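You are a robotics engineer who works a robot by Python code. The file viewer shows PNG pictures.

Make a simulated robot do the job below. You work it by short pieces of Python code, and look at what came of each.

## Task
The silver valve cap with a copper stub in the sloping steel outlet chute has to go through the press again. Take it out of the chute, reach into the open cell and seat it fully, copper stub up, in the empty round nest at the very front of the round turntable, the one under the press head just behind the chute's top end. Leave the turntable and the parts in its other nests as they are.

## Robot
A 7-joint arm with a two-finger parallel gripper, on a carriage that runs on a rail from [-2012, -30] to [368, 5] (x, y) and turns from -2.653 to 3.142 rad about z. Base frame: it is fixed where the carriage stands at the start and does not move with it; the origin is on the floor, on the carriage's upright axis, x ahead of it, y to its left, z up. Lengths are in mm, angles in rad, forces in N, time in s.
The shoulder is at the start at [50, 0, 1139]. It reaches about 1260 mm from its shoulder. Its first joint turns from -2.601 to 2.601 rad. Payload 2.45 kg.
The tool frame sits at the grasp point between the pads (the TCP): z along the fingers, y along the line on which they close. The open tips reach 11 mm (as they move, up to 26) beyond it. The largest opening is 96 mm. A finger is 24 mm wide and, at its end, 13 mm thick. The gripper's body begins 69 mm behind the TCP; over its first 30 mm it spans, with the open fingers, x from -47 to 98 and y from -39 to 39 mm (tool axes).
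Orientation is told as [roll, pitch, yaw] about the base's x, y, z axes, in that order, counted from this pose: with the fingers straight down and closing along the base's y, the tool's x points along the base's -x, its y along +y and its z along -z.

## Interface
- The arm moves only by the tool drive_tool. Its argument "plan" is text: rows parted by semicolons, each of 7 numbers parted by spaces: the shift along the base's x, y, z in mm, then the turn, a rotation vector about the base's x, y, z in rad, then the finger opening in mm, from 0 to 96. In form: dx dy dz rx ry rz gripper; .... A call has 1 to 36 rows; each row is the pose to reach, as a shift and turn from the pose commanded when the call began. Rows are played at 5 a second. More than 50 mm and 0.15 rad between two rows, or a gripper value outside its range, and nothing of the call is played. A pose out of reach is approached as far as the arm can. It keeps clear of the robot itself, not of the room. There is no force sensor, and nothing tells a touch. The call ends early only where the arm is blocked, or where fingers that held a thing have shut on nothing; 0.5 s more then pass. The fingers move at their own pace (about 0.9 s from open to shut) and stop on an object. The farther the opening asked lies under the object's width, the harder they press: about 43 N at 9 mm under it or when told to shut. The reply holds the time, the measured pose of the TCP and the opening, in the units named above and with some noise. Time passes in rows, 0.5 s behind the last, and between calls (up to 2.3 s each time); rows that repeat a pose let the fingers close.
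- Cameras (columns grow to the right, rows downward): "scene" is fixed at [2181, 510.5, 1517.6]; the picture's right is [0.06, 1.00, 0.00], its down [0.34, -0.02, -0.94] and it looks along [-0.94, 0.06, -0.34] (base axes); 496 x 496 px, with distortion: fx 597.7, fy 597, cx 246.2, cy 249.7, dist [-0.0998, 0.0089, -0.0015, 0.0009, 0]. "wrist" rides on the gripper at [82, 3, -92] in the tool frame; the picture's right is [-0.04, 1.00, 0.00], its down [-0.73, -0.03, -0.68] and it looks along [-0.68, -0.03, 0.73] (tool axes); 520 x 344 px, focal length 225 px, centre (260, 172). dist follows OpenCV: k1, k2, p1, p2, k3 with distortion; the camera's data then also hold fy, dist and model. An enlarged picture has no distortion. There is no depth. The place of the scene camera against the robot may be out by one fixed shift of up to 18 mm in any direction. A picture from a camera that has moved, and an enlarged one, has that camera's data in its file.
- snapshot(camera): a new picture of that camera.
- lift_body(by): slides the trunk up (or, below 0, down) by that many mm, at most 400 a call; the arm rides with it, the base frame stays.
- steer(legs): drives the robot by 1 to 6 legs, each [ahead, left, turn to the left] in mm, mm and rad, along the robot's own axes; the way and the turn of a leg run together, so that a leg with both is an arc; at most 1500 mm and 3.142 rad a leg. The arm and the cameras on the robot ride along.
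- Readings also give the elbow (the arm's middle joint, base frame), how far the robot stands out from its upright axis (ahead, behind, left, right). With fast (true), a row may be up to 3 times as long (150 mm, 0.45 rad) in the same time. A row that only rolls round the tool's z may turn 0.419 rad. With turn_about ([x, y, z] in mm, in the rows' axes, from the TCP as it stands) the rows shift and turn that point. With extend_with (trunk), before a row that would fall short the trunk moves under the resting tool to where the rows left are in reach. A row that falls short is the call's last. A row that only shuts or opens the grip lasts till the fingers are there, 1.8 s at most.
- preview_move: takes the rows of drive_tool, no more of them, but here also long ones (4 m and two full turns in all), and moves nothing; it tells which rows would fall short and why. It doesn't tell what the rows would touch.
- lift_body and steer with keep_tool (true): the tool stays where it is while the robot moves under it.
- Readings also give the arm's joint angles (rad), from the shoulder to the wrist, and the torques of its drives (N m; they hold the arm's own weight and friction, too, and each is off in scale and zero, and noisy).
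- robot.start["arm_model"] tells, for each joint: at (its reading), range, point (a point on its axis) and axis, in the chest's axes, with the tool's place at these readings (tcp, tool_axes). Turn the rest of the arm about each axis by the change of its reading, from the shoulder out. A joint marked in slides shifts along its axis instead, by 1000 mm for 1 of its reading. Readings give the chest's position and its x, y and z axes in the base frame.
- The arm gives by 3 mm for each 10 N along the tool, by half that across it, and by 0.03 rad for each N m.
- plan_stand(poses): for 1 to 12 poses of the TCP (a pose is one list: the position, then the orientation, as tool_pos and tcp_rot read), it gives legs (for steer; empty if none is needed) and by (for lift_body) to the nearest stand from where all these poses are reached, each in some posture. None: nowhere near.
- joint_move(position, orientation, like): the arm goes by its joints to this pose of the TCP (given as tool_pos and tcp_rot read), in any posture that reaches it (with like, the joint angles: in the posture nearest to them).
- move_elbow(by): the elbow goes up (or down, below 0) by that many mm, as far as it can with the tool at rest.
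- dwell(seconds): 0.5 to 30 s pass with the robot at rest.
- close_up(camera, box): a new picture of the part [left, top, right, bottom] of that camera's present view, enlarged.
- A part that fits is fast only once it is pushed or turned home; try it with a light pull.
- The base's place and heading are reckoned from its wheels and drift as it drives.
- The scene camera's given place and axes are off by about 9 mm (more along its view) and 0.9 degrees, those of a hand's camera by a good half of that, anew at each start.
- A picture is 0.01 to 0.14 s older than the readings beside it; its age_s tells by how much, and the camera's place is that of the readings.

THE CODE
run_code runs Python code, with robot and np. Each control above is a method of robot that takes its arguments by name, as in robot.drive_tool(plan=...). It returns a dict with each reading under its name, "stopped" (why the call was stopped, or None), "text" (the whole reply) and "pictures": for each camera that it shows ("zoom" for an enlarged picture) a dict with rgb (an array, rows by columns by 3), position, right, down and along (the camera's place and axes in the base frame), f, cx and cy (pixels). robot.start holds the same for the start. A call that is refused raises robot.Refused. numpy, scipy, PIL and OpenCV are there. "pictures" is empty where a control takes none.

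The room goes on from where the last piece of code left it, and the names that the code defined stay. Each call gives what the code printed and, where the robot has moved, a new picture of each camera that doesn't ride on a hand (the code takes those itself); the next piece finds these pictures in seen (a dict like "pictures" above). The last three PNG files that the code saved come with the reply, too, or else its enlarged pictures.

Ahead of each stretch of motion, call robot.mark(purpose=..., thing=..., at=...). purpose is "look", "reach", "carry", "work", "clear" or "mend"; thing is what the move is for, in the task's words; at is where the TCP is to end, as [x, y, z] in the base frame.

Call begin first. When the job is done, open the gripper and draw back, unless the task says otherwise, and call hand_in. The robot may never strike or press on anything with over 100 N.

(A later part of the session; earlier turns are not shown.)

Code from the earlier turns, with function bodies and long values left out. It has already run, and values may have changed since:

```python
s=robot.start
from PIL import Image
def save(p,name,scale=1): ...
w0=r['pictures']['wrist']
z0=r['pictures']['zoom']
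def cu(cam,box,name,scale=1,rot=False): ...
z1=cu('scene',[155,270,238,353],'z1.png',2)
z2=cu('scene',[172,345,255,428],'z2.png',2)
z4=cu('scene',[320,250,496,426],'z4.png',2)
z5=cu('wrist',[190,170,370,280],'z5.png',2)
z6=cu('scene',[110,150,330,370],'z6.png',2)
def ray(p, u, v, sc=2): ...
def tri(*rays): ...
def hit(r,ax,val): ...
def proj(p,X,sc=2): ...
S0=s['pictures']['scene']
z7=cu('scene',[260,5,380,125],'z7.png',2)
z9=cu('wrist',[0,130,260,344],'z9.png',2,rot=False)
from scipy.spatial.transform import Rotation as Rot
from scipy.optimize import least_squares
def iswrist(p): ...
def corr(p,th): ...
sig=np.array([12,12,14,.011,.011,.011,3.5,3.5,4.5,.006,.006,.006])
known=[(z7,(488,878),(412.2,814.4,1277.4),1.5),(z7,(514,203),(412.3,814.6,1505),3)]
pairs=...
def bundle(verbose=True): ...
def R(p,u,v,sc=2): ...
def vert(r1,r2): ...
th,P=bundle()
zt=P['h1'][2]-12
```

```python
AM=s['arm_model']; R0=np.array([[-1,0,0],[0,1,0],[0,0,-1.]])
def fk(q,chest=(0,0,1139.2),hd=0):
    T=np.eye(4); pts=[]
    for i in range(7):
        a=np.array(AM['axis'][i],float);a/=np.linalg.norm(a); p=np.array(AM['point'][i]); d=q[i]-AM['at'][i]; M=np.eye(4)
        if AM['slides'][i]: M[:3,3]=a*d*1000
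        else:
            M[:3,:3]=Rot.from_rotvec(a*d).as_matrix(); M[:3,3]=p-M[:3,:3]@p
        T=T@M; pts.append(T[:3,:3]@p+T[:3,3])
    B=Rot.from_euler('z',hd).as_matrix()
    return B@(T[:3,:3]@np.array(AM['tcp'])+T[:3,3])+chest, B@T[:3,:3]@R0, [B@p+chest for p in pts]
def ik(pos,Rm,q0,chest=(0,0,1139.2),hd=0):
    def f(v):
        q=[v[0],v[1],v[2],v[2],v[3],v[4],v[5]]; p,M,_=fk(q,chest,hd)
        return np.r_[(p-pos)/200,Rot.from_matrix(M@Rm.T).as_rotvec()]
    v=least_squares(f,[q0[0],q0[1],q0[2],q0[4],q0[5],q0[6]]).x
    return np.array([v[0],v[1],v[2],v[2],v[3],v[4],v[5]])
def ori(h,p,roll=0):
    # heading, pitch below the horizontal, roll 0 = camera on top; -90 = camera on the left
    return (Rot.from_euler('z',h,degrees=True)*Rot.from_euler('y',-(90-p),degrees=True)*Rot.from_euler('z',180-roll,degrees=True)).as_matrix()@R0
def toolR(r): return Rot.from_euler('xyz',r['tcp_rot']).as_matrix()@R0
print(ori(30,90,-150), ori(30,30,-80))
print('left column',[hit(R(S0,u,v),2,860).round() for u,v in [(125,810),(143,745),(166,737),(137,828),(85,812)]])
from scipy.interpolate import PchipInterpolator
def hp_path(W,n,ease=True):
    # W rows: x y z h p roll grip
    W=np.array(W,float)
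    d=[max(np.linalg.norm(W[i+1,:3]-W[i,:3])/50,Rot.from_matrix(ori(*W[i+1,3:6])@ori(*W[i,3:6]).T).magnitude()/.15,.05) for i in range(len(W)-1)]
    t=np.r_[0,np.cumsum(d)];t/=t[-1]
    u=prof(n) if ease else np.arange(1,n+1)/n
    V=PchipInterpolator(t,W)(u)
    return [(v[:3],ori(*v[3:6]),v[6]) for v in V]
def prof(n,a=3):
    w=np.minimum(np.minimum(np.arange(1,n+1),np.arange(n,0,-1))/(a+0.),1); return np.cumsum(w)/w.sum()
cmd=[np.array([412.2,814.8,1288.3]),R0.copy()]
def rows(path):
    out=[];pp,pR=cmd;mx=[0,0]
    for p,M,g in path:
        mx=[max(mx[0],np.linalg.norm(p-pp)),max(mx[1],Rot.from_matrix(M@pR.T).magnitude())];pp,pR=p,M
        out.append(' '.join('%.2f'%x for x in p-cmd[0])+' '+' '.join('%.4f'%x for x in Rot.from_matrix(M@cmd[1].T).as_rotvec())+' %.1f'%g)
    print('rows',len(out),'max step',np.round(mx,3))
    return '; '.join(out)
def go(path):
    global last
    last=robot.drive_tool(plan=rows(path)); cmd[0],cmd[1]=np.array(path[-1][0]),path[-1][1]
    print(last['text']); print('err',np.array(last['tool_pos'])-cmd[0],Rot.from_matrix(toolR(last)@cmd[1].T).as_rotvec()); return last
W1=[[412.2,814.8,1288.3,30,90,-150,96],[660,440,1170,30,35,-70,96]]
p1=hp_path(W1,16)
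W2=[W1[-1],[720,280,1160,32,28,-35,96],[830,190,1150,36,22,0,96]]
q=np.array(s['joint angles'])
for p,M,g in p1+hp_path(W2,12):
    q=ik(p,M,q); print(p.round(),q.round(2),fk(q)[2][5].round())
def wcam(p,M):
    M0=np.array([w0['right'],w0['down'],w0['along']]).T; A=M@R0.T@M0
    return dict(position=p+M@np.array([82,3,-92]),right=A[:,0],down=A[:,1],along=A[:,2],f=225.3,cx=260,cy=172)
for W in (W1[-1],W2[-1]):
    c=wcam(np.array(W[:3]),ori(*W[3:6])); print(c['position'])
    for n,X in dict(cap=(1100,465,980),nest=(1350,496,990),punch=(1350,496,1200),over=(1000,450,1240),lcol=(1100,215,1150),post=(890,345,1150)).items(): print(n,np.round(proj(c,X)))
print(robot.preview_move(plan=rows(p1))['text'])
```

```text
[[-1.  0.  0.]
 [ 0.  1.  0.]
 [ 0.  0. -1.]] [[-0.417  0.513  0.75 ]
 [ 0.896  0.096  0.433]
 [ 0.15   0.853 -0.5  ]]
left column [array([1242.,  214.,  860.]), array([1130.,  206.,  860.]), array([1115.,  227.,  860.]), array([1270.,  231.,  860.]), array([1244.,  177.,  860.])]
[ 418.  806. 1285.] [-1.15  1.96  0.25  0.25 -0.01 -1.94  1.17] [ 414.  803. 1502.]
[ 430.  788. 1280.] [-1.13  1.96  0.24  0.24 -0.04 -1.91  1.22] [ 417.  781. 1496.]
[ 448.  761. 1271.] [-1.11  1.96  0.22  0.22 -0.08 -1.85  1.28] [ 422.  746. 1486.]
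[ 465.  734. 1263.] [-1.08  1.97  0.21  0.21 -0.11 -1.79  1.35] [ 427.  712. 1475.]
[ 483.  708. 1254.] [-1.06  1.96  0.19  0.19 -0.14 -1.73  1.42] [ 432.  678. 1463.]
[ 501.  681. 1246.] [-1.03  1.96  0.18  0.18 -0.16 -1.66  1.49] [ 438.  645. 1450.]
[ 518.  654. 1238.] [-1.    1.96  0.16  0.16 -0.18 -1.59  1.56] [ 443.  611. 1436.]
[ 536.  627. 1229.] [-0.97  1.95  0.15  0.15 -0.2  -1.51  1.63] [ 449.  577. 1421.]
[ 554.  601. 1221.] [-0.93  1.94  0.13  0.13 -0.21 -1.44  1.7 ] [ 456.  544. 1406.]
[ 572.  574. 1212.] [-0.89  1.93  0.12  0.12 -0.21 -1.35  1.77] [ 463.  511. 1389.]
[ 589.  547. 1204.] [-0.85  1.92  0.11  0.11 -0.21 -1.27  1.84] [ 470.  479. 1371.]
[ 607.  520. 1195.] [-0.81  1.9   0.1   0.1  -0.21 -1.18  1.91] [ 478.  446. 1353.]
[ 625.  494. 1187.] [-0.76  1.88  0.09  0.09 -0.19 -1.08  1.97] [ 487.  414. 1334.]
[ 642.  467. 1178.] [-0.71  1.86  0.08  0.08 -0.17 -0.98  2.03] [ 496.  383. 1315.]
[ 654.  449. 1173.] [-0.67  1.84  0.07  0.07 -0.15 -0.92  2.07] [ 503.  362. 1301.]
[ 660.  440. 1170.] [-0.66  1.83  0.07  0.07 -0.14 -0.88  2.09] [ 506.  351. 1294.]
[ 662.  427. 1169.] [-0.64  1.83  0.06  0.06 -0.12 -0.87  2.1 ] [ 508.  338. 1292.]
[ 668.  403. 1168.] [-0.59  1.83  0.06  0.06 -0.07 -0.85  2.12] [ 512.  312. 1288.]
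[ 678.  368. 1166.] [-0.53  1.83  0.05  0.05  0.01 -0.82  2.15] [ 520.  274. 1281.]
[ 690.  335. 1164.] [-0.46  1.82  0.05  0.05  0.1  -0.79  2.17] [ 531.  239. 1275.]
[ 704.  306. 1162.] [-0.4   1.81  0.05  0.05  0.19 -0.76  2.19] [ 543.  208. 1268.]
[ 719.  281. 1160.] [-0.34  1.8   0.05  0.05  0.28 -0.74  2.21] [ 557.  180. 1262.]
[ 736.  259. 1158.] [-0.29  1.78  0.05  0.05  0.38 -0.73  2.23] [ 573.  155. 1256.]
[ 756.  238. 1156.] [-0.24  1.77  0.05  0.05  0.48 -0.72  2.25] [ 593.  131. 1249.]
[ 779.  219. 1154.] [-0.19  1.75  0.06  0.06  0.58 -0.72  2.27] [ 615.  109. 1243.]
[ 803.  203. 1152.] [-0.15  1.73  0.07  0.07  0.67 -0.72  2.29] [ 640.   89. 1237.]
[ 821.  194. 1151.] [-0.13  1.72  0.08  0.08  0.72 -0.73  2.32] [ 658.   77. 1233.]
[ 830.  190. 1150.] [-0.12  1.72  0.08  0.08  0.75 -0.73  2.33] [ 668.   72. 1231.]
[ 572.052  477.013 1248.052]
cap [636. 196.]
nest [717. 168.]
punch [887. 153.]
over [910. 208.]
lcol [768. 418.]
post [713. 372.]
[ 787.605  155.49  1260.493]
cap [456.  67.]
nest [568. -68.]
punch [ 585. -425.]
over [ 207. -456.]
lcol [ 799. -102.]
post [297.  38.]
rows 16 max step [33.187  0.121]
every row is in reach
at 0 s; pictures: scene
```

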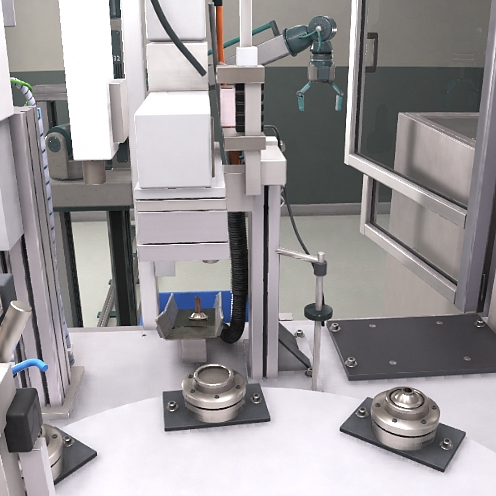

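```python
robot.mark(purpose='reach',thing='silver valve cap in the outlet chute',at=[660,440,1170])
go(hp_path(W1,14))
def snap(name,rot=0):
    p=robot.snapshot(camera='wrist')['pictures']['wrist']; save(p,name,2); return p
w1=snap('w1.png')
a1=cu('wrist',[280,20,520,180],'a1.png',2)
Image.open('a1.png').rotate(90,expand=True).save('a1r.png')
```

```text
rows 14 max step [38.719  0.141]
t: 3.4
tool_pos: [659.7, 439.6, 1170.9]
tcp_rot: [0.93, 0.282, -1.253]
width: 95.7
joint angles: [-0.658, 1.836, 0.068, 0.068, -0.141, -0.887, 2.087]
joint torques: [3.92, 22.39, 9.84, 10.31, -0.69, 0.87, -0.17]
elbow: [427.0, 295.3, 1269.9]
joints allow a turn about the tool's z of: [0.873, -5.061]
trunk travel left (down, up): [-644.0, 66.0]
robot x, y, heading: [-0.7, -0.3, -0.0]
stands out: [709.0, 2224.0, 495.0, 219.0]
chest position: [0.1, 0.8, 1139.2]
chest axes: [[1.0, 0.0, 0.0], [0.0, 1.0, 0.0], [0.0, 0.0, 1.0]]
err [-0.3 -0.4  0.9] [-0.002 -0.     0.   ]
a1.png {'position': array([ 572.5,  476. , 1249.3]), 'right': array([ 0.651, -0.061,  0.757]), 'down': array([-0.28 , -0.946,  0.164]), 'along': array([ 0.706, -0.318, -0.633]), 'f': 484.5, 'cx': -39.0, 'cy': 326.8, 'age_s': 0.04} (344, 520, 3)
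at 3 s; pictures: scene, w1.png, a1.png, a1r.png
```

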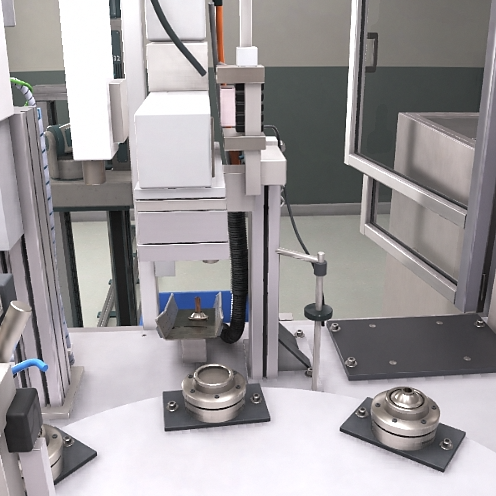

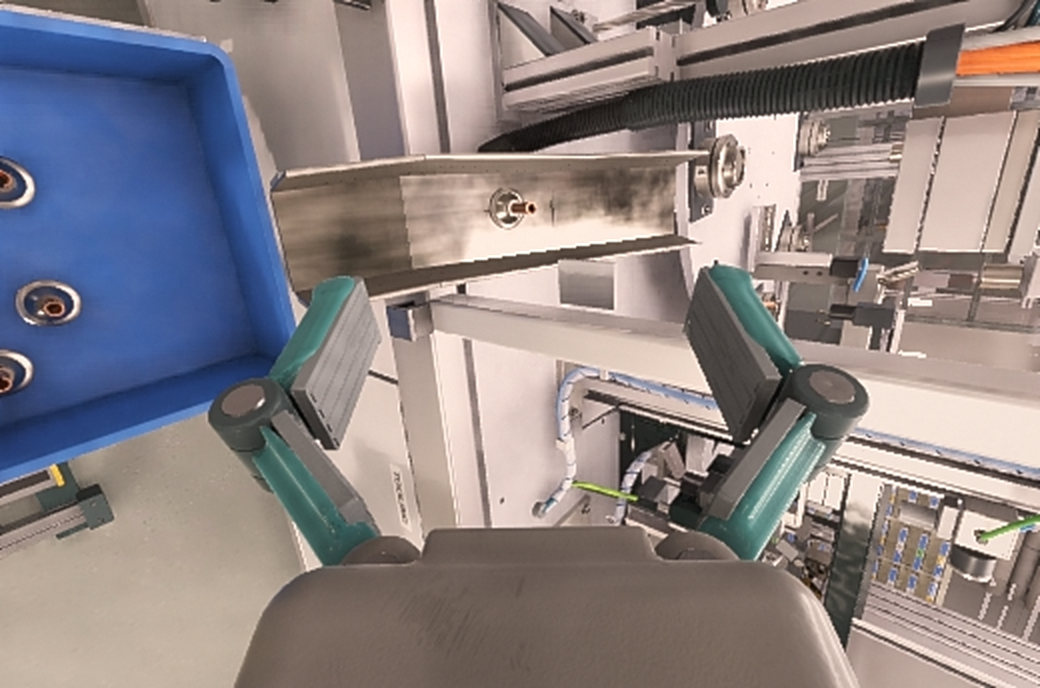

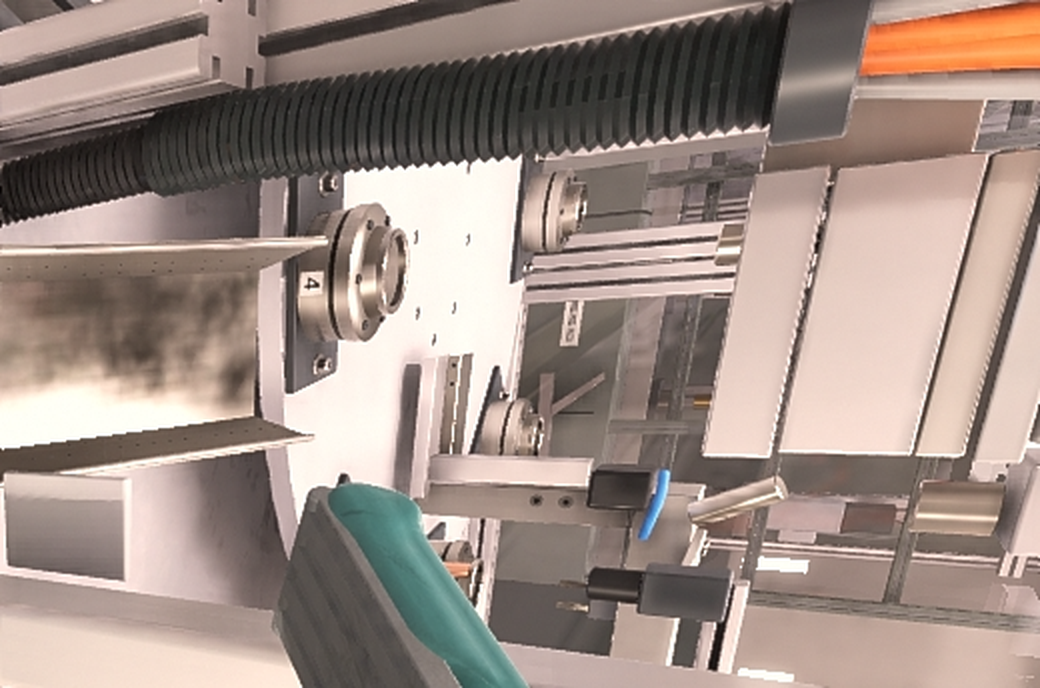

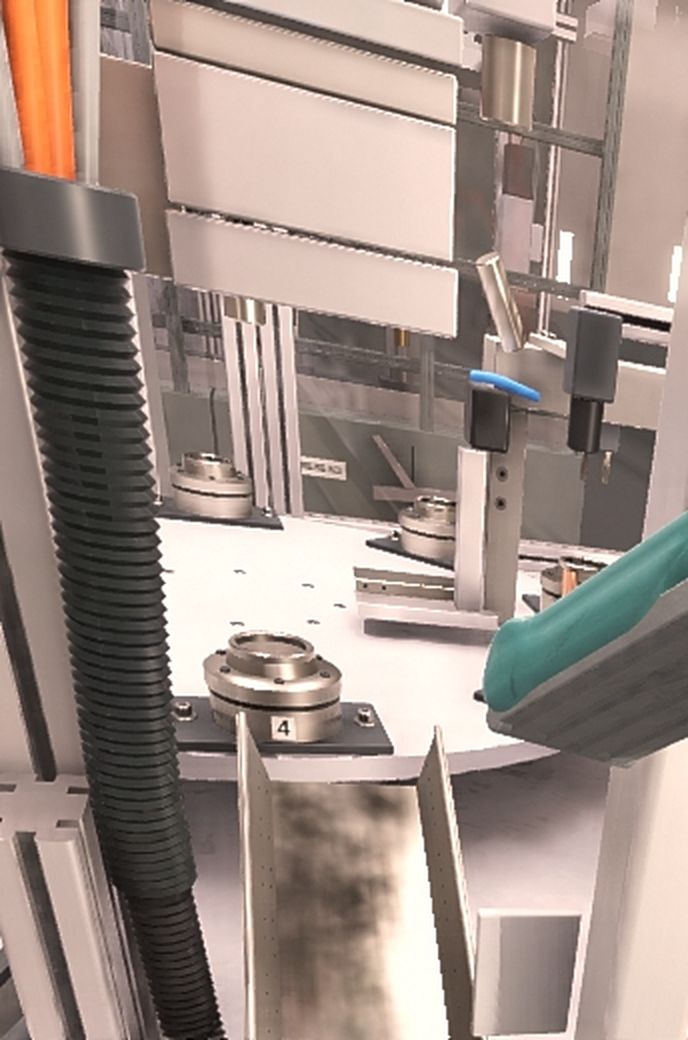

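```python
a2=cu('wrist',[213,75,300,133],'a2.png',2)
a3=cu('wrist',[315,58,402,128],'a3.png',2)
a4=cu('wrist',[120,50,380,222],'a4.png',2)
```

```text
a2.png {'position': array([ 572.5,  476. , 1249.3]), 'right': array([ 0.651, -0.061,  0.757]), 'down': array([-0.28 , -0.946,  0.164]), 'along': array([ 0.706, -0.318, -0.633]), 'f': 1336.4, 'cx': 280.8, 'cy': 575.3, 'age_s': 0.04} (344, 520, 3)
a3.png {'position': array([ 572.5,  476. , 1249.3]), 'right': array([ 0.651, -0.061,  0.757]), 'down': array([-0.28 , -0.946,  0.164]), 'along': array([ 0.706, -0.318, -0.633]), 'f': 1107.3, 'cx': -224.1, 'cy': 560.2, 'age_s': 0.04} (344, 520, 3)
a4.png {'position': array([ 572.5,  476. , 1249.3]), 'right': array([ 0.651, -0.061,  0.757]), 'down': array([-0.28 , -0.946,  0.164]), 'along': array([ 0.706, -0.318, -0.633]), 'f': 450.7, 'cx': 280.0, 'cy': 244.0, 'age_s': 0.04} (344, 520, 3)
at 3 s; pictures: a2.png, a3.png, a4.png
```

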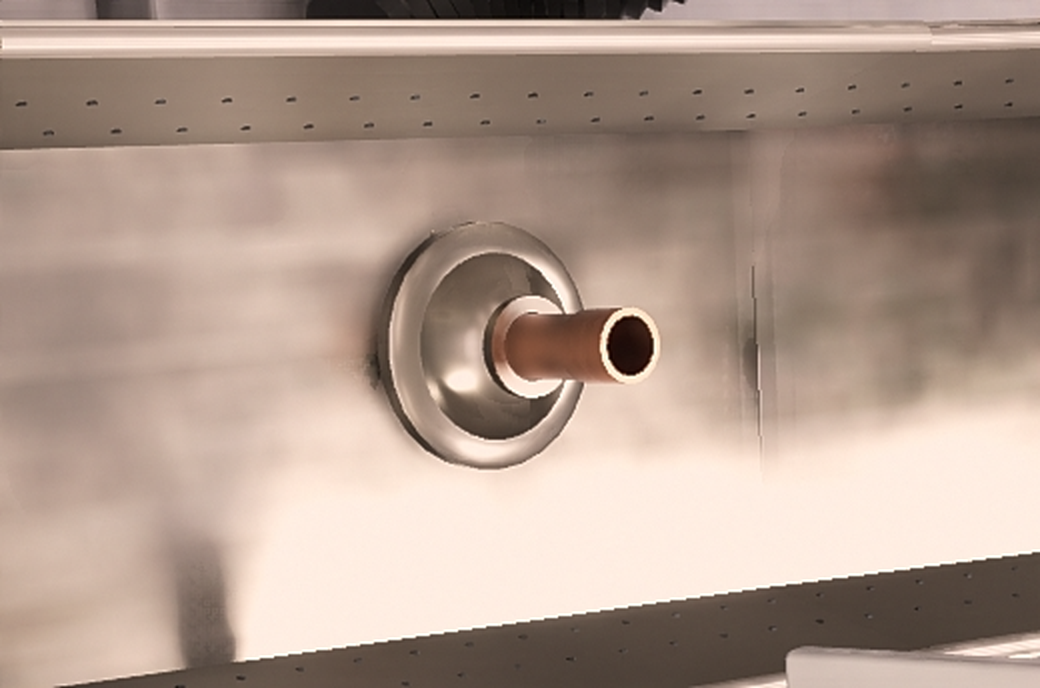

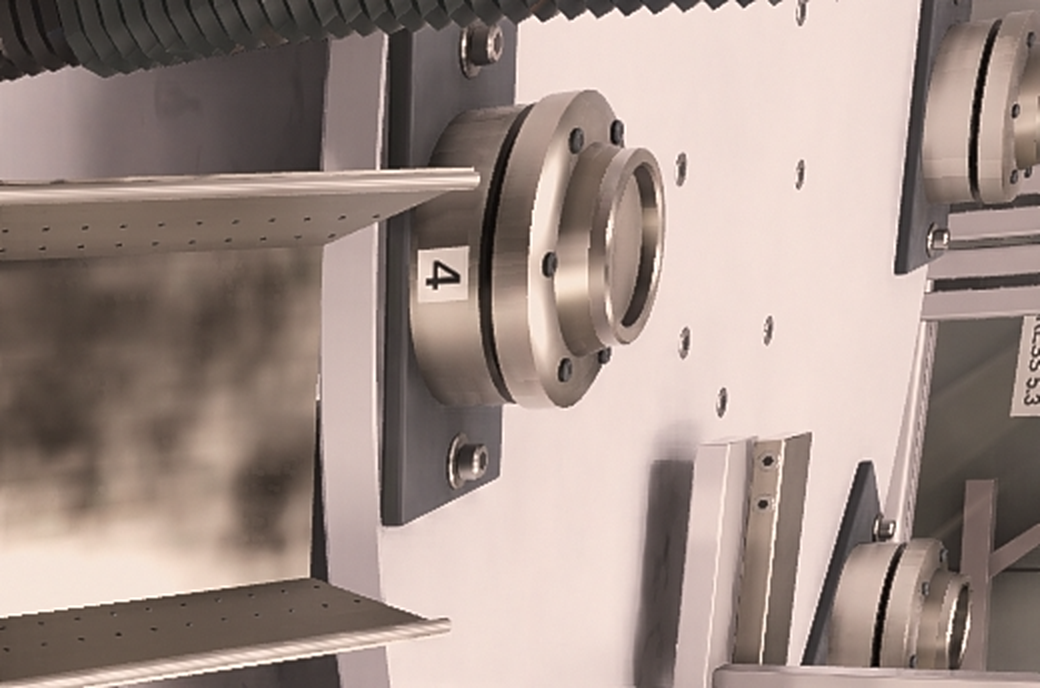

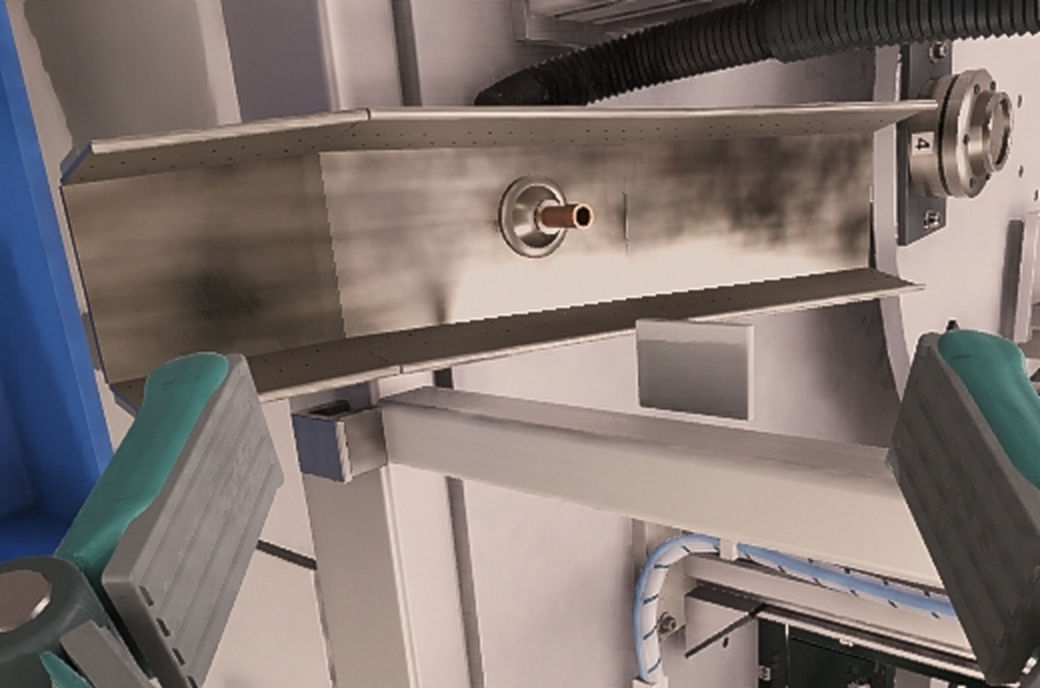

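```python
a5=cu('wrist',[200,140,400,280],'a5.png',2)
a6=cu('wrist',[330,170,520,344],'a6.png',2)
a7=cu('wrist',[0,70,130,210],'a7.png',2)
```

```text
a5.png {'position': array([ 572.5,  476. , 1249.3]), 'right': array([ 0.651, -0.061,  0.757]), 'down': array([-0.28 , -0.946,  0.164]), 'along': array([ 0.706, -0.318, -0.633]), 'f': 553.7, 'cx': 161.7, 'cy': 78.6, 'age_s': 0.04} (344, 520, 3)
a6.png {'position': array([ 572.5,  476. , 1249.3]), 'right': array([ 0.651, -0.061,  0.757]), 'down': array([-0.28 , -0.946,  0.164]), 'along': array([ 0.706, -0.318, -0.633]), 'f': 445.5, 'cx': 6.0, 'cy': 4.0, 'age_s': 0.04} (344, 520, 3)
a7.png {'position': array([ 572.5,  476. , 1249.3]), 'right': array([ 0.651, -0.061,  0.757]), 'down': array([-0.28 , -0.946,  0.164]), 'along': array([ 0.706, -0.318, -0.633]), 'f': 553.7, 'cx': 638.9, 'cy': 250.6, 'age_s': 0.04} (344, 520, 3)
at 3 s; pictures: a5.png, a6.png, a7.png
```

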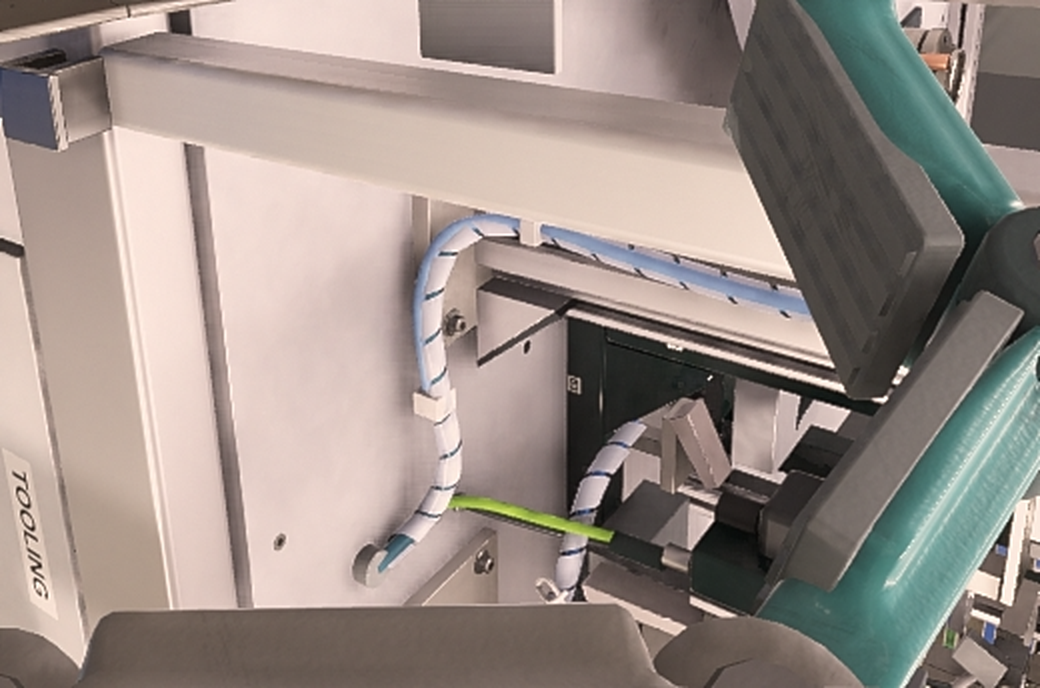

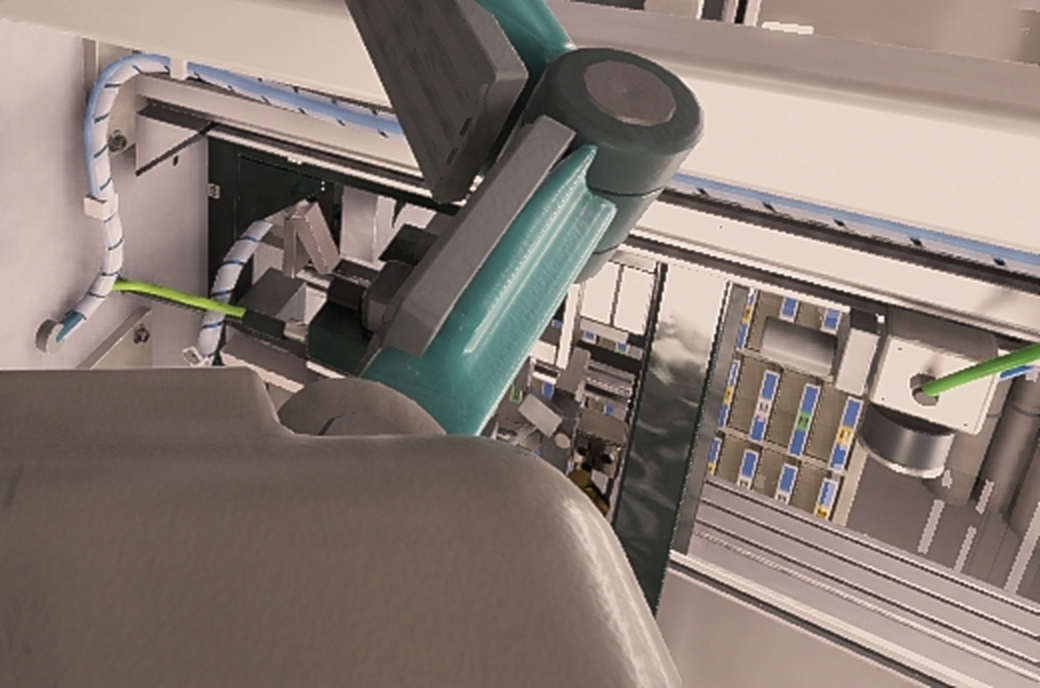

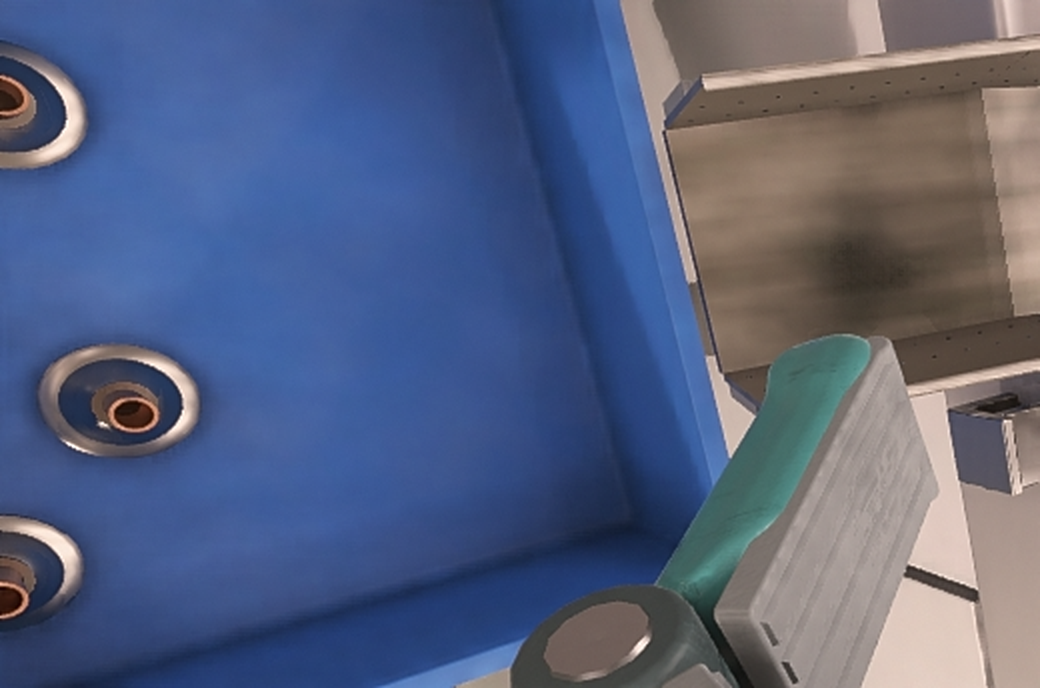

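```python
pairs.update({
'stubtop':[(z1,(511.5,325)),(a2,(630,345.5))],
'flange':[(z1,(519,560)),(a2,(488,345))],
'nest':[(z2,(501,340)),(a3,(636,245))],
'nb+':[(z0,(735,723)),(a3,(494,43))],
'nb-':[(z2,(12,688)),(a3,(479,462))],
'cw+':[(z1,(798,563)),(a3,(478,178))],
'cw-':[(z1,(20,592)),(a3,(449,626))],
'cf+':[(z1,(718,800)),(a3,(324,245))],
'cf-':[(z1,(125,822)),(a3,(311,578))],
'ck+':[(z1,(781,262)),(a4,(368,115))],
'ck-':[(z1,(210,281)),(a4,(402,369))],
'scr2':[(z9,(195,236)),(a5,(279,541))],
'lb':[(z9,(183,343)),(a5,(487,564))],
})
th,P=bundle()
def T(*obs): 
    X,e=tri(*[R(p,*uv) for p,uv in obs]); return X.round(1),e
print('punch',T((z6,(455,503)),(a1,(717,244))))
print('floor knee+',T((z1,(718,452)),(a4,(319,153))),'knee-',T((z1,(283,466)),(a4,(345,338))))
print('seam',T((z1,(520,668)),(a2,(757,345))))
print('block low +y',T((z6,(298,567)),(a4,(637,321))),'low -y',T((z6,(210,568)),(a4,(639,405))))
print('head -y bottom front',[hit(R(a1,703,455),0,x).round() for x in (1150,1200,1250,1300)])
print('head +y bottom front',[hit(R(a1,757,173),0,x).round() for x in (1150,1200,1250,1300)])
print('head -y bottom back',[hit(R(z6,135,500),0,x).round() for x in (1300,1350,1400,1450)])
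print('head +y bottom back',[hit(R(z6,540,490),0,x).round() for x in (1300,1350,1400,1450)])
print('post base',[hit(R(a5,*uv),2,850).round() for uv in [(165,33),(104,50),(112,127)]])
print('post +y back edge',vert(R(z6,221,640),R(a5,600,92)),vert(R(z9,290,545),R(a5,600,92)))
print('post +y front edge',vert(R(z9,245,500),R(a5,600,128)))
print('post -y front edge',vert(R(z9,208,500),R(a5,600,232)))
print('hose base',T((z9,(594,238)),(a4,(487,100))))
print('hose clamp', vert(R(a1,800,141),R(z6,535,290)))
print('col top', T((z5,(15,527)),(a1,(222,84))))
print('left col base',[hit(R(a5,*uv),2,860).round() for uv in [(478,245),(478,275),(478,362),(458,324)]])
```

```text
cost 4.06806238494818 th [-9.843  2.723 16.236] [-9.137 -7.338  0.761] [-0.769  1.765 -1.906] [ 0.338 -2.229 -2.484]
h1 [965.4 857.5 862.9] [4.3 2.4 2.8] [0.4, 0.4]
h2 [ 963.4 1017.7  862.8] [4.4 3.  2.9] [0.3, 0.3]
h3 [1127.3  859.3  862.2] [5.  2.9 3.2] [0.2, 0.2]
h4 [1124.8 1019.7  862.5] [5.1 3.5 3.2] [0.1, 0.1]
b1 [972.1 768.2 873.6] [4.3 2.1 2.8] [0.3, 0.3]
b2 [1122.6  772.6  872.9] [5.  2.6 3.1] [0.2, 0.2]
b3 [ 978.6 1109.   873.4] [4.6 3.4 3. ] [0.2, 0.2]
b4 [991.6 684.  869.6] [4.4 2.  2.9] [0.5, 0.5]
stubtop [947.4 458.9 938.5] [4.  2.  2.6] [0.1, 0.1]
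flange [958.6 459.1 894.6] [4.  2.  2.8] [0.2, 0.2]
nest [1383.2  494.2 1013.3] [6.9 3.1 3.1] [0.2, 0.2]
nb+ [1375.2  559.6  966.4] [6.5 3.  3.2] [0.0, 0.0]
nb- [1388.4  429.   966.3] [6.8 3.2 3.1] [0.6, 0.6]
cw+ [1212.4  509.8 1022. ] [5.9 2.6 2.8] [0.3, 0.3]
cw- [1214.1  393.7 1021.8] [6.1 2.8 2.8] [0.1, 0.1]
cf+ [1211.2  496.9  981.5] [5.7 2.6 2.8] [0.0, 0.0]
cf- [1212.6  407.2  981.6] [5.9 2.7 2.8] [0.3, 0.3]
ck+ [843.8 510.6 902.6] [3.4 1.7 2.7] [0.3, 0.3]
ck- [846.1 394.5 902.7] [3.4 2.1 2.8] [0.3, 0.3]
scr2 [946.5  59.3 857.1] [20.2 21.7 19.5] [0.1, 0.1]
lb [1145.3  -79.2  869.7] [46.9 45.7 29.9] [0.5, 0.5]
punch (array([1386.8,  494.6, 1198.8]), [0.7, 0.7])
floor knee+ (array([844.9, 496.9, 860.4]), [0.0, 0.0]) knee- (array([845.5, 407.5, 860.2]), [0.2, 0.2])
seam (array([1025.6,  458. ,  907.2]), [3.0, 3.0])
block low +y (array([929.5, 410. , 984.1]), [0.0, 0.0]) low -y (array([929. , 367. , 984.2]), [0.8, 0.8])
head -y bottom front [array([1150.,  398., 1223.]), array([1200.,  391., 1221.]), array([1250.,  384., 1218.]), array([1300.,  378., 1216.])]
head +y bottom front [array([1150.,  517., 1223.]), array([1200.,  520., 1220.]), array([1250.,  524., 1218.]), array([1300.,  527., 1216.])]
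head -y bottom back [array([1300.,  382., 1168.]), array([1350.,  389., 1188.]), array([1400.,  396., 1208.]), array([1450.,  403., 1227.])]
head +y bottom back [array([1300.,  523., 1168.]), array([1350.,  522., 1188.]), array([1400.,  520., 1208.]), array([1450.,  519., 1227.])]
post base [array([908., 369., 850.]), array([871., 368., 850.]), array([870., 332., 850.])]
post +y back edge (array([912.964, 367.772, 937.526]), array([ 912.964,  367.772, 1073.339])) (array([ 941.148,  358.958, 1183.163]), array([ 941.148,  358.958, 1058.798]))
post +y front edge (array([ 852.722,  375.765, 1182.508]), array([ 852.722,  375.765, 1104.653]))
post -y front edge (array([ 865.538,  337.149, 1177.279]), array([ 865.538,  337.149, 1098.775]))
hose base (array([949.3, 521.6, 871.7]), [0.9, 0.9])
hose clamp (array([1137.647,  525.817, 1235.162]), array([1137.647,  525.817, 1191.023]))
col top (array([1021.6,  568.6, 1036. ]), [3.5, 3.5])
left col base [array([1155.,  172.,  860.]), array([1154.,  150.,  860.]), array([1152.,   83.,  860.]), array([1129.,  123.,  860.])]
at 3 s; pictures: none, as the robot has not moved
```

```python
def eul(M): return Rot.from_matrix(M@R0.T).as_euler('xyz')
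pre=np.array([840,459,975.]); Rp=ori(0,10,0)
qa=np.array(last['joint angles']); qb=ik(pre,Rp,[-0.6,1.4,0.15,0.15,1.6,0.6,1.5]); print(qb,eul(Rp))
for t in np.linspace(0,1,11):
    p,M,J=fk(qa+(qb-qa)*t); print(p.round(),M[:,2].round(2),'wrist',J[5].round(),'cam',(p+M@[90,0,-95]).round(),'kn',(p+M@[0,71,-40]).round(),(p+M@[0,-71,-40]).round())
print('bin rim', T((w0,(412,275)),(w1,(226,50))), T((w0,(228,281)),(a7,(740,545))))
print('chute low end', T((z9,(435,57)),(a7,(723,372))))
```

```text
[-0.672  1.401  0.144  0.144  1.637  0.662  1.624] [-0.     1.396  3.142]
[ 658.  440. 1171.] [ 0.71  0.41 -0.58] wrist [ 505.  352. 1295.] cam [ 564.  484. 1251.] kn [ 675.  422. 1248.] [ 585.  426. 1139.]
[ 667.  485. 1168.] [ 0.67  0.55 -0.49] wrist [ 521.  365. 1274.] cam [ 570.  507. 1253.] kn [ 686.  455. 1241.] [ 595.  471. 1133.]
[ 678.  520. 1169.] [ 0.65  0.66 -0.38] wrist [ 537.  378. 1250.] cam [ 580.  523. 1255.] kn [ 698.  479. 1236.] [ 607.  510. 1131.]
[ 693.  545. 1171.] [ 0.66  0.71 -0.25] wrist [ 551.  391. 1225.] cam [ 595.  532. 1256.] kn [ 712.  492. 1229.] [ 622.  541. 1132.]
[ 713.  558. 1170.] [ 0.68  0.72 -0.13] wrist [ 565.  403. 1199.] cam [ 615.  535. 1253.] kn [ 730.  495. 1219.] [ 642.  564. 1132.]
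[ 738.  560. 1164.] [ 0.74  0.68 -0.03] wrist [ 578.  414. 1171.] cam [ 638.  532. 1244.] kn [ 750.  489. 1201.] [ 666.  577. 1129.]
[ 765.  553. 1148.] [0.81 0.59 0.03] wrist [ 590.  425. 1142.] cam [ 665.  524. 1228.] kn [ 770.  476. 1175.] [ 694.  582. 1119.]
[ 792.  537. 1122.] [0.88 0.47 0.05] wrist [ 601.  435. 1111.] cam [ 693.  511. 1204.] kn [ 788.  457. 1139.] [ 725.  579. 1101.]
[ 815.  514. 1084.] [0.95 0.33 0.02] wrist [ 611.  444. 1080.] cam [ 719.  496. 1171.] kn [ 800.  435. 1094.] [ 755.  568. 1072.]
[ 833.  488. 1034.] [ 0.98  0.17 -0.06] wrist [ 619.  452. 1047.] cam [ 743.  478. 1130.] kn [ 805.  411. 1041.] [ 781.  551. 1033.]
[840. 459. 975.] [ 0.98  0.   -0.17] wrist [ 627.  459. 1013.] cam [ 762.  459. 1080.] kn [801. 388. 982.] [801. 530. 982.]
bin rim (array([757.3, 613.7, 742.7]), [1.6, 1.6]) (array([749.6, 312.3, 761.2]), [6.0, 6.0])
chute low end (array([748.1, 397.9, 801.1]), [0.3, 0.3])
at 3 s; pictures: none, as the robot has not moved
```

```python
robot.mark(purpose='reach',thing='silver valve cap in the outlet chute',at=pre.tolist())
last=robot.joint_move(position=pre.tolist(),orientation=eul(Rp).tolist(),like=qb.tolist()); print(last['text'])
cmd[0],cmd[1]=pre.copy(),Rp
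w2=snap('w2.png')
u,v=proj(corr(w2,th),(955,459,915),1); print(u,v)
b1=cu('wrist',[int(u-55),int(v-40),int(u+55),int(v+40)],'b1.png',2)
b2=cu('scene',[145,245,245,345],'b2.png',2)
```

```text
t: 6.6
tool_pos: [838.8, 457.8, 973.4]
tcp_rot: [0.018, 1.395, -3.122]
width: 95.7
joint angles: [-0.672, 1.401, 0.143, 0.143, 1.639, 0.66, 1.62]
joint torques: [3.55, 28.47, -7.95, -2.78, -1.26, -0.04, -0.19]
elbow: [550.2, 397.5, 1028.9]
trunk travel left (down, up): [-644.0, 66.0]
robot x, y, heading: [-0.7, -0.3, -0.0]
stands out: [853.0, 2224.0, 528.0, 219.0]
chest position: [0.2, 0.8, 1139.2]
chest axes: [[1.0, 0.0, 0.0], [0.0, 1.0, 0.0], [0.0, 0.0, 1.0]]
262.560045154955 115.46579230065777
b1.png {'position': array([ 763.4,  455.5, 1070.5]), 'right': array([-0.004, -0.999, -0.035]), 'down': array([-0.797,  0.024, -0.603]), 'along': array([ 0.603,  0.026, -0.797]), 'f': 968.9, 'cx': 251.4, 'cy': 417.1, 'age_s': 0.041} (344, 520, 3)
b2.png {'position': array([2181. ,  510.5, 1517.6]), 'right': array([0.063, 0.998, 0.   ]), 'down': array([ 0.343, -0.021, -0.939]), 'along': array([-0.937,  0.059, -0.344]), 'f': 2942.8, 'cx': 501.5, 'cy': 22.9, 'age_s': 0.028} (496, 496, 3)
at 7 s; pictures: scene, w2.png, b1.png, b2.png
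```

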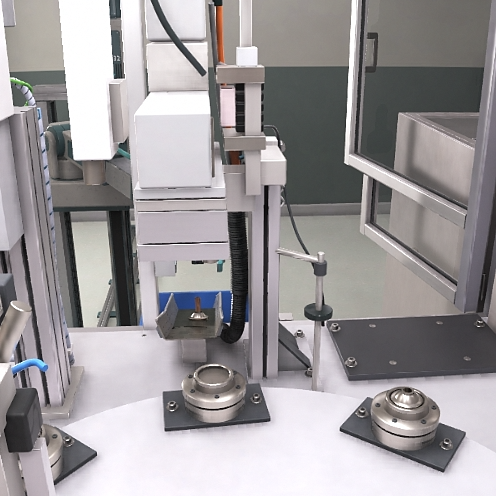

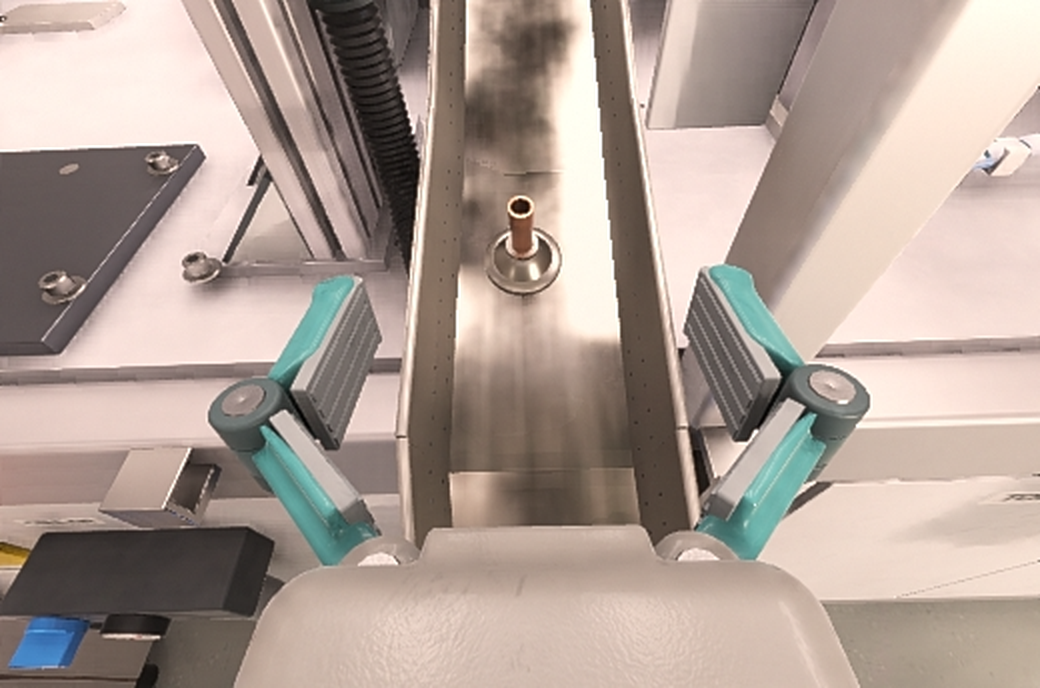

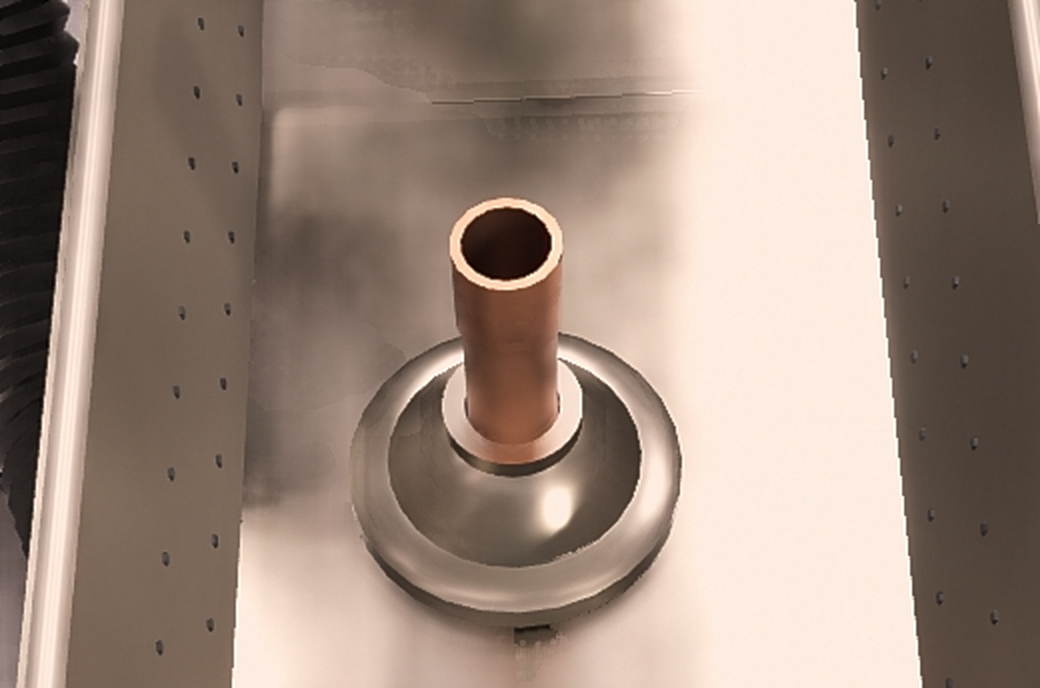

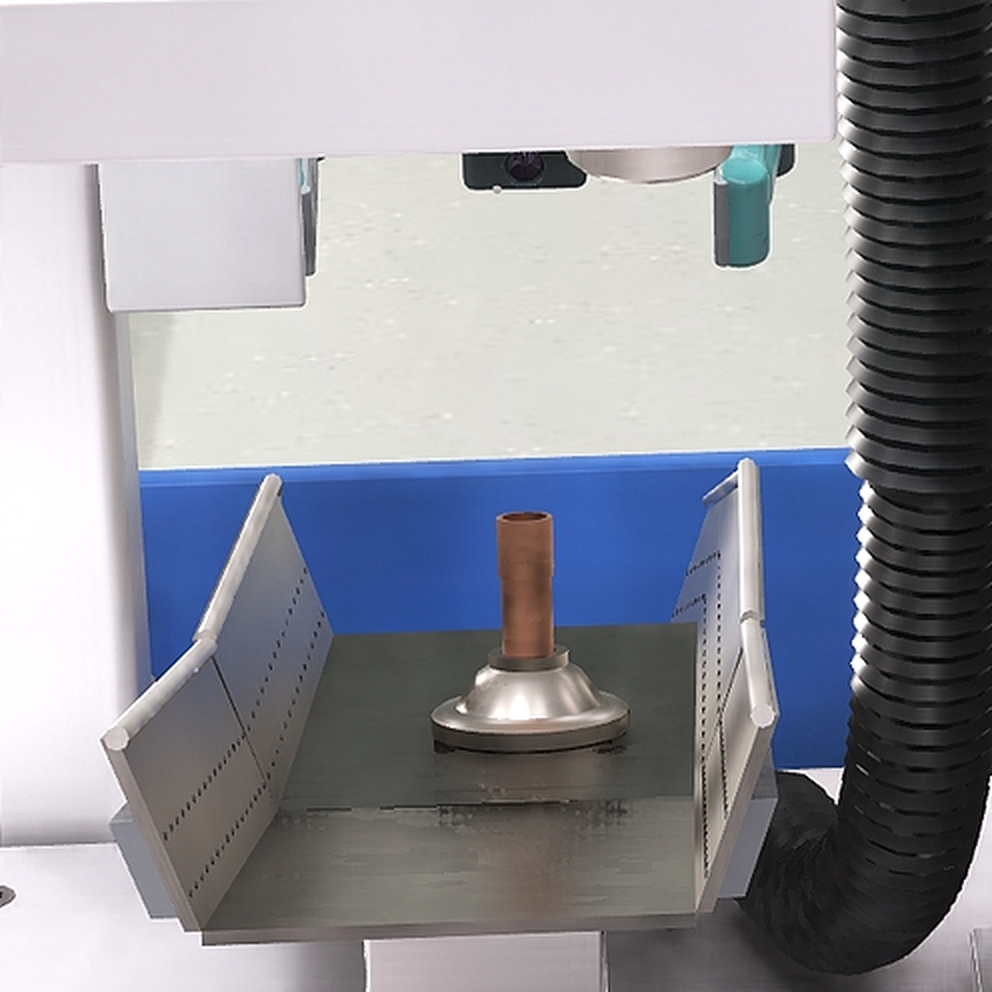

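```python
pairs['stubtop'].append((b1,(506,243.5)))
pairs['flange'].append((b1,(516,469)))
pairs['collar']=[(z1,(517,489)),(a2,(532,346)),(b1,(512,406))]
pairs['ck+'].append((w2,(402,436))); pairs['ck-'].append((w2,(684,428)))
pairs['fk+']=[(z1,(718,452)),(a4,(319,153)),(w2,(450,473))]
pairs['fk-']=[(z1,(283,466)),(a4,(345,338)),(w2,(633,467))]
pairs['h3'].append((w2,(68,169)))
known.append((b2,(515,270),np.array(last['tool_pos'])+toolR(last)@[-12,0,10],1.5))
th,P=bundle()
print('block low +y',T((w2,(646,128)),(a4,(637,321))),'low -y',T((w2,(768,126)),(a4,(639,405))))
print('block top',[hit(R(a4,*uv),0,929).round() for uv in [(753,326),(753,418)]])
ax=P['stubtop']-P['flange']; print(np.linalg.norm(ax)); ax/=np.linalg.norm(ax); print(ax,np.degrees(np.arctan2(-ax[0],ax[2])))
c=corr(b1,th)
print('stub dia',113/2/c['f']*((P['stubtop']-c['position'])@c['along']),'flange dia',331/2/c['f']*((P['flange']-c['position'])@c['along']))
c=corr(z1,th)
print('stub dia',67/2/c['f']*((P['stubtop']-c['position'])@c['along']),'flange dia',238/2/c['f']*((P['flange']-c['position'])@c['along']))
c=corr(z2,th)
print('nest inner dia',374/2/c['f']*((P['nest']-c['position'])@c['along']))
b3=cu('wrist',[90,110,440,300],'b3.png',2)
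b4=cu('wrist',[290,0,440,100],'b4.png',2)
```

```text
cost 6.327986118991475 th [-5.61  -2.472 20.731] [-11.307  -9.26    0.097] [-2.042  0.507 -4.531] [ 0.407  0.778 -4.174]
h1 [962.  859.1 864.5] [2.1 1.5 1.8] [0.5, 0.5]
h2 [ 959.7 1019.   864.3] [2.2 1.8 2. ] [0.2, 0.2]
h3 [1123.2  861.4  863.8] [2.  1.8 1.9] [0.4, 0.5, 0.5]
h4 [1120.6 1021.4  864.2] [2.5 2.3 2.3] [0.1, 0.1]
b1 [968.8 769.9 875.2] [2.1 1.3 1.7] [0.3, 0.3]
b2 [1118.9  774.6  874.6] [2.5 1.7 2. ] [0.2, 0.2]
b3 [ 974.6 1110.3  874.9] [2.3 2.1 2.1] [0.1, 0.1]
b4 [988.4 685.8 871.2] [2.2 1.2 1.7] [0.4, 0.4]
stubtop [945.2 461.  940.2] [1.5 0.6 1.1] [0.2, 0.1, 0.2]
flange [956.3 461.3 896.4] [1.5 0.6 1.1] [0.2, 0.3, 0.2]
nest [1380.2  497.1 1016. ] [3.4 2.  2. ] [0.2, 0.2]
nb+ [1372.1  562.4  969.1] [3.1 2.  2. ] [0.0, 0.0]
nb- [1385.7  432.1  969.1] [3.2 1.9 2. ] [0.7, 0.7]
cw+ [1209.6  512.4 1024.3] [2.8 1.5 1.6] [0.3, 0.3]
cw- [1211.7  396.6 1024.1] [2.8 1.4 1.6] [0.1, 0.1]
cf+ [1208.5  499.5  983.9] [2.6 1.4 1.6] [0.0, 0.0]
cf- [1210.2  409.9  984.1] [2.7 1.3 1.6] [0.4, 0.4]
ck+ [842.3 512.4 904.3] [1.4 0.6 1.1] [0.4, 0.4, 0.4]
ck- [844.3 396.4 904.3] [1.4 0.6 1.1] [0.1, 0.5, 0.5]
scr2 [951.6  54.7 853.1] [17.6 19.2 17.1] [0.3, 0.3]
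lb [1160.1  -92.   862.1] [42.3 41.2 26.8] [0.4, 0.4]
collar [953.3 461.2 909.9] [1.5 0.6 1.1] [0.1, 0.3, 0.3]
fk+ [843.  498.7 862. ] [1.4 0.6 1.2] [0.0, 0.0, 0.1]
fk- [844.4 409.4 862.2] [1.4 0.7 1.1] [0.2, 0.5, 0.5]
block low +y (array([926.8, 412.7, 986.6]), [0.4, 0.4]) low -y (array([920.6, 371.5, 989.9]), [0.6, 0.6])
block top [array([ 929.,  413., 1049.]), array([ 929.,  370., 1049.])]
45.205455663103585
[-0.247 -0.005  0.969] 14.316308419670959
stub dia 12.724142416101108 flange dia 44.38660755671717
stub dia 12.639085222109017 flange dia 45.068243040153696
nest inner dia 48.48364502613021
b3.png {'position': array([ 763.4,  455.5, 1070.5]), 'right': array([-0.004, -0.999, -0.035]), 'down': array([-0.797,  0.024, -0.603]), 'along': array([ 0.603,  0.026, -0.797]), 'f': 334.8, 'cx': 252.6, 'cy': 123.0, 'age_s': 0.041} (344, 520, 3)
b4.png {'position': array([ 763.4,  455.5, 1070.5]), 'right': array([-0.004, -0.999, -0.035]), 'down': array([-0.797,  0.024, -0.603]), 'along': array([ 0.603,  0.026, -0.797]), 'f': 775.1, 'cx': -101.2, 'cy': 591.7, 'age_s': 0.041} (344, 520, 3)
at 7 s; pictures: b3.png, b4.png
```

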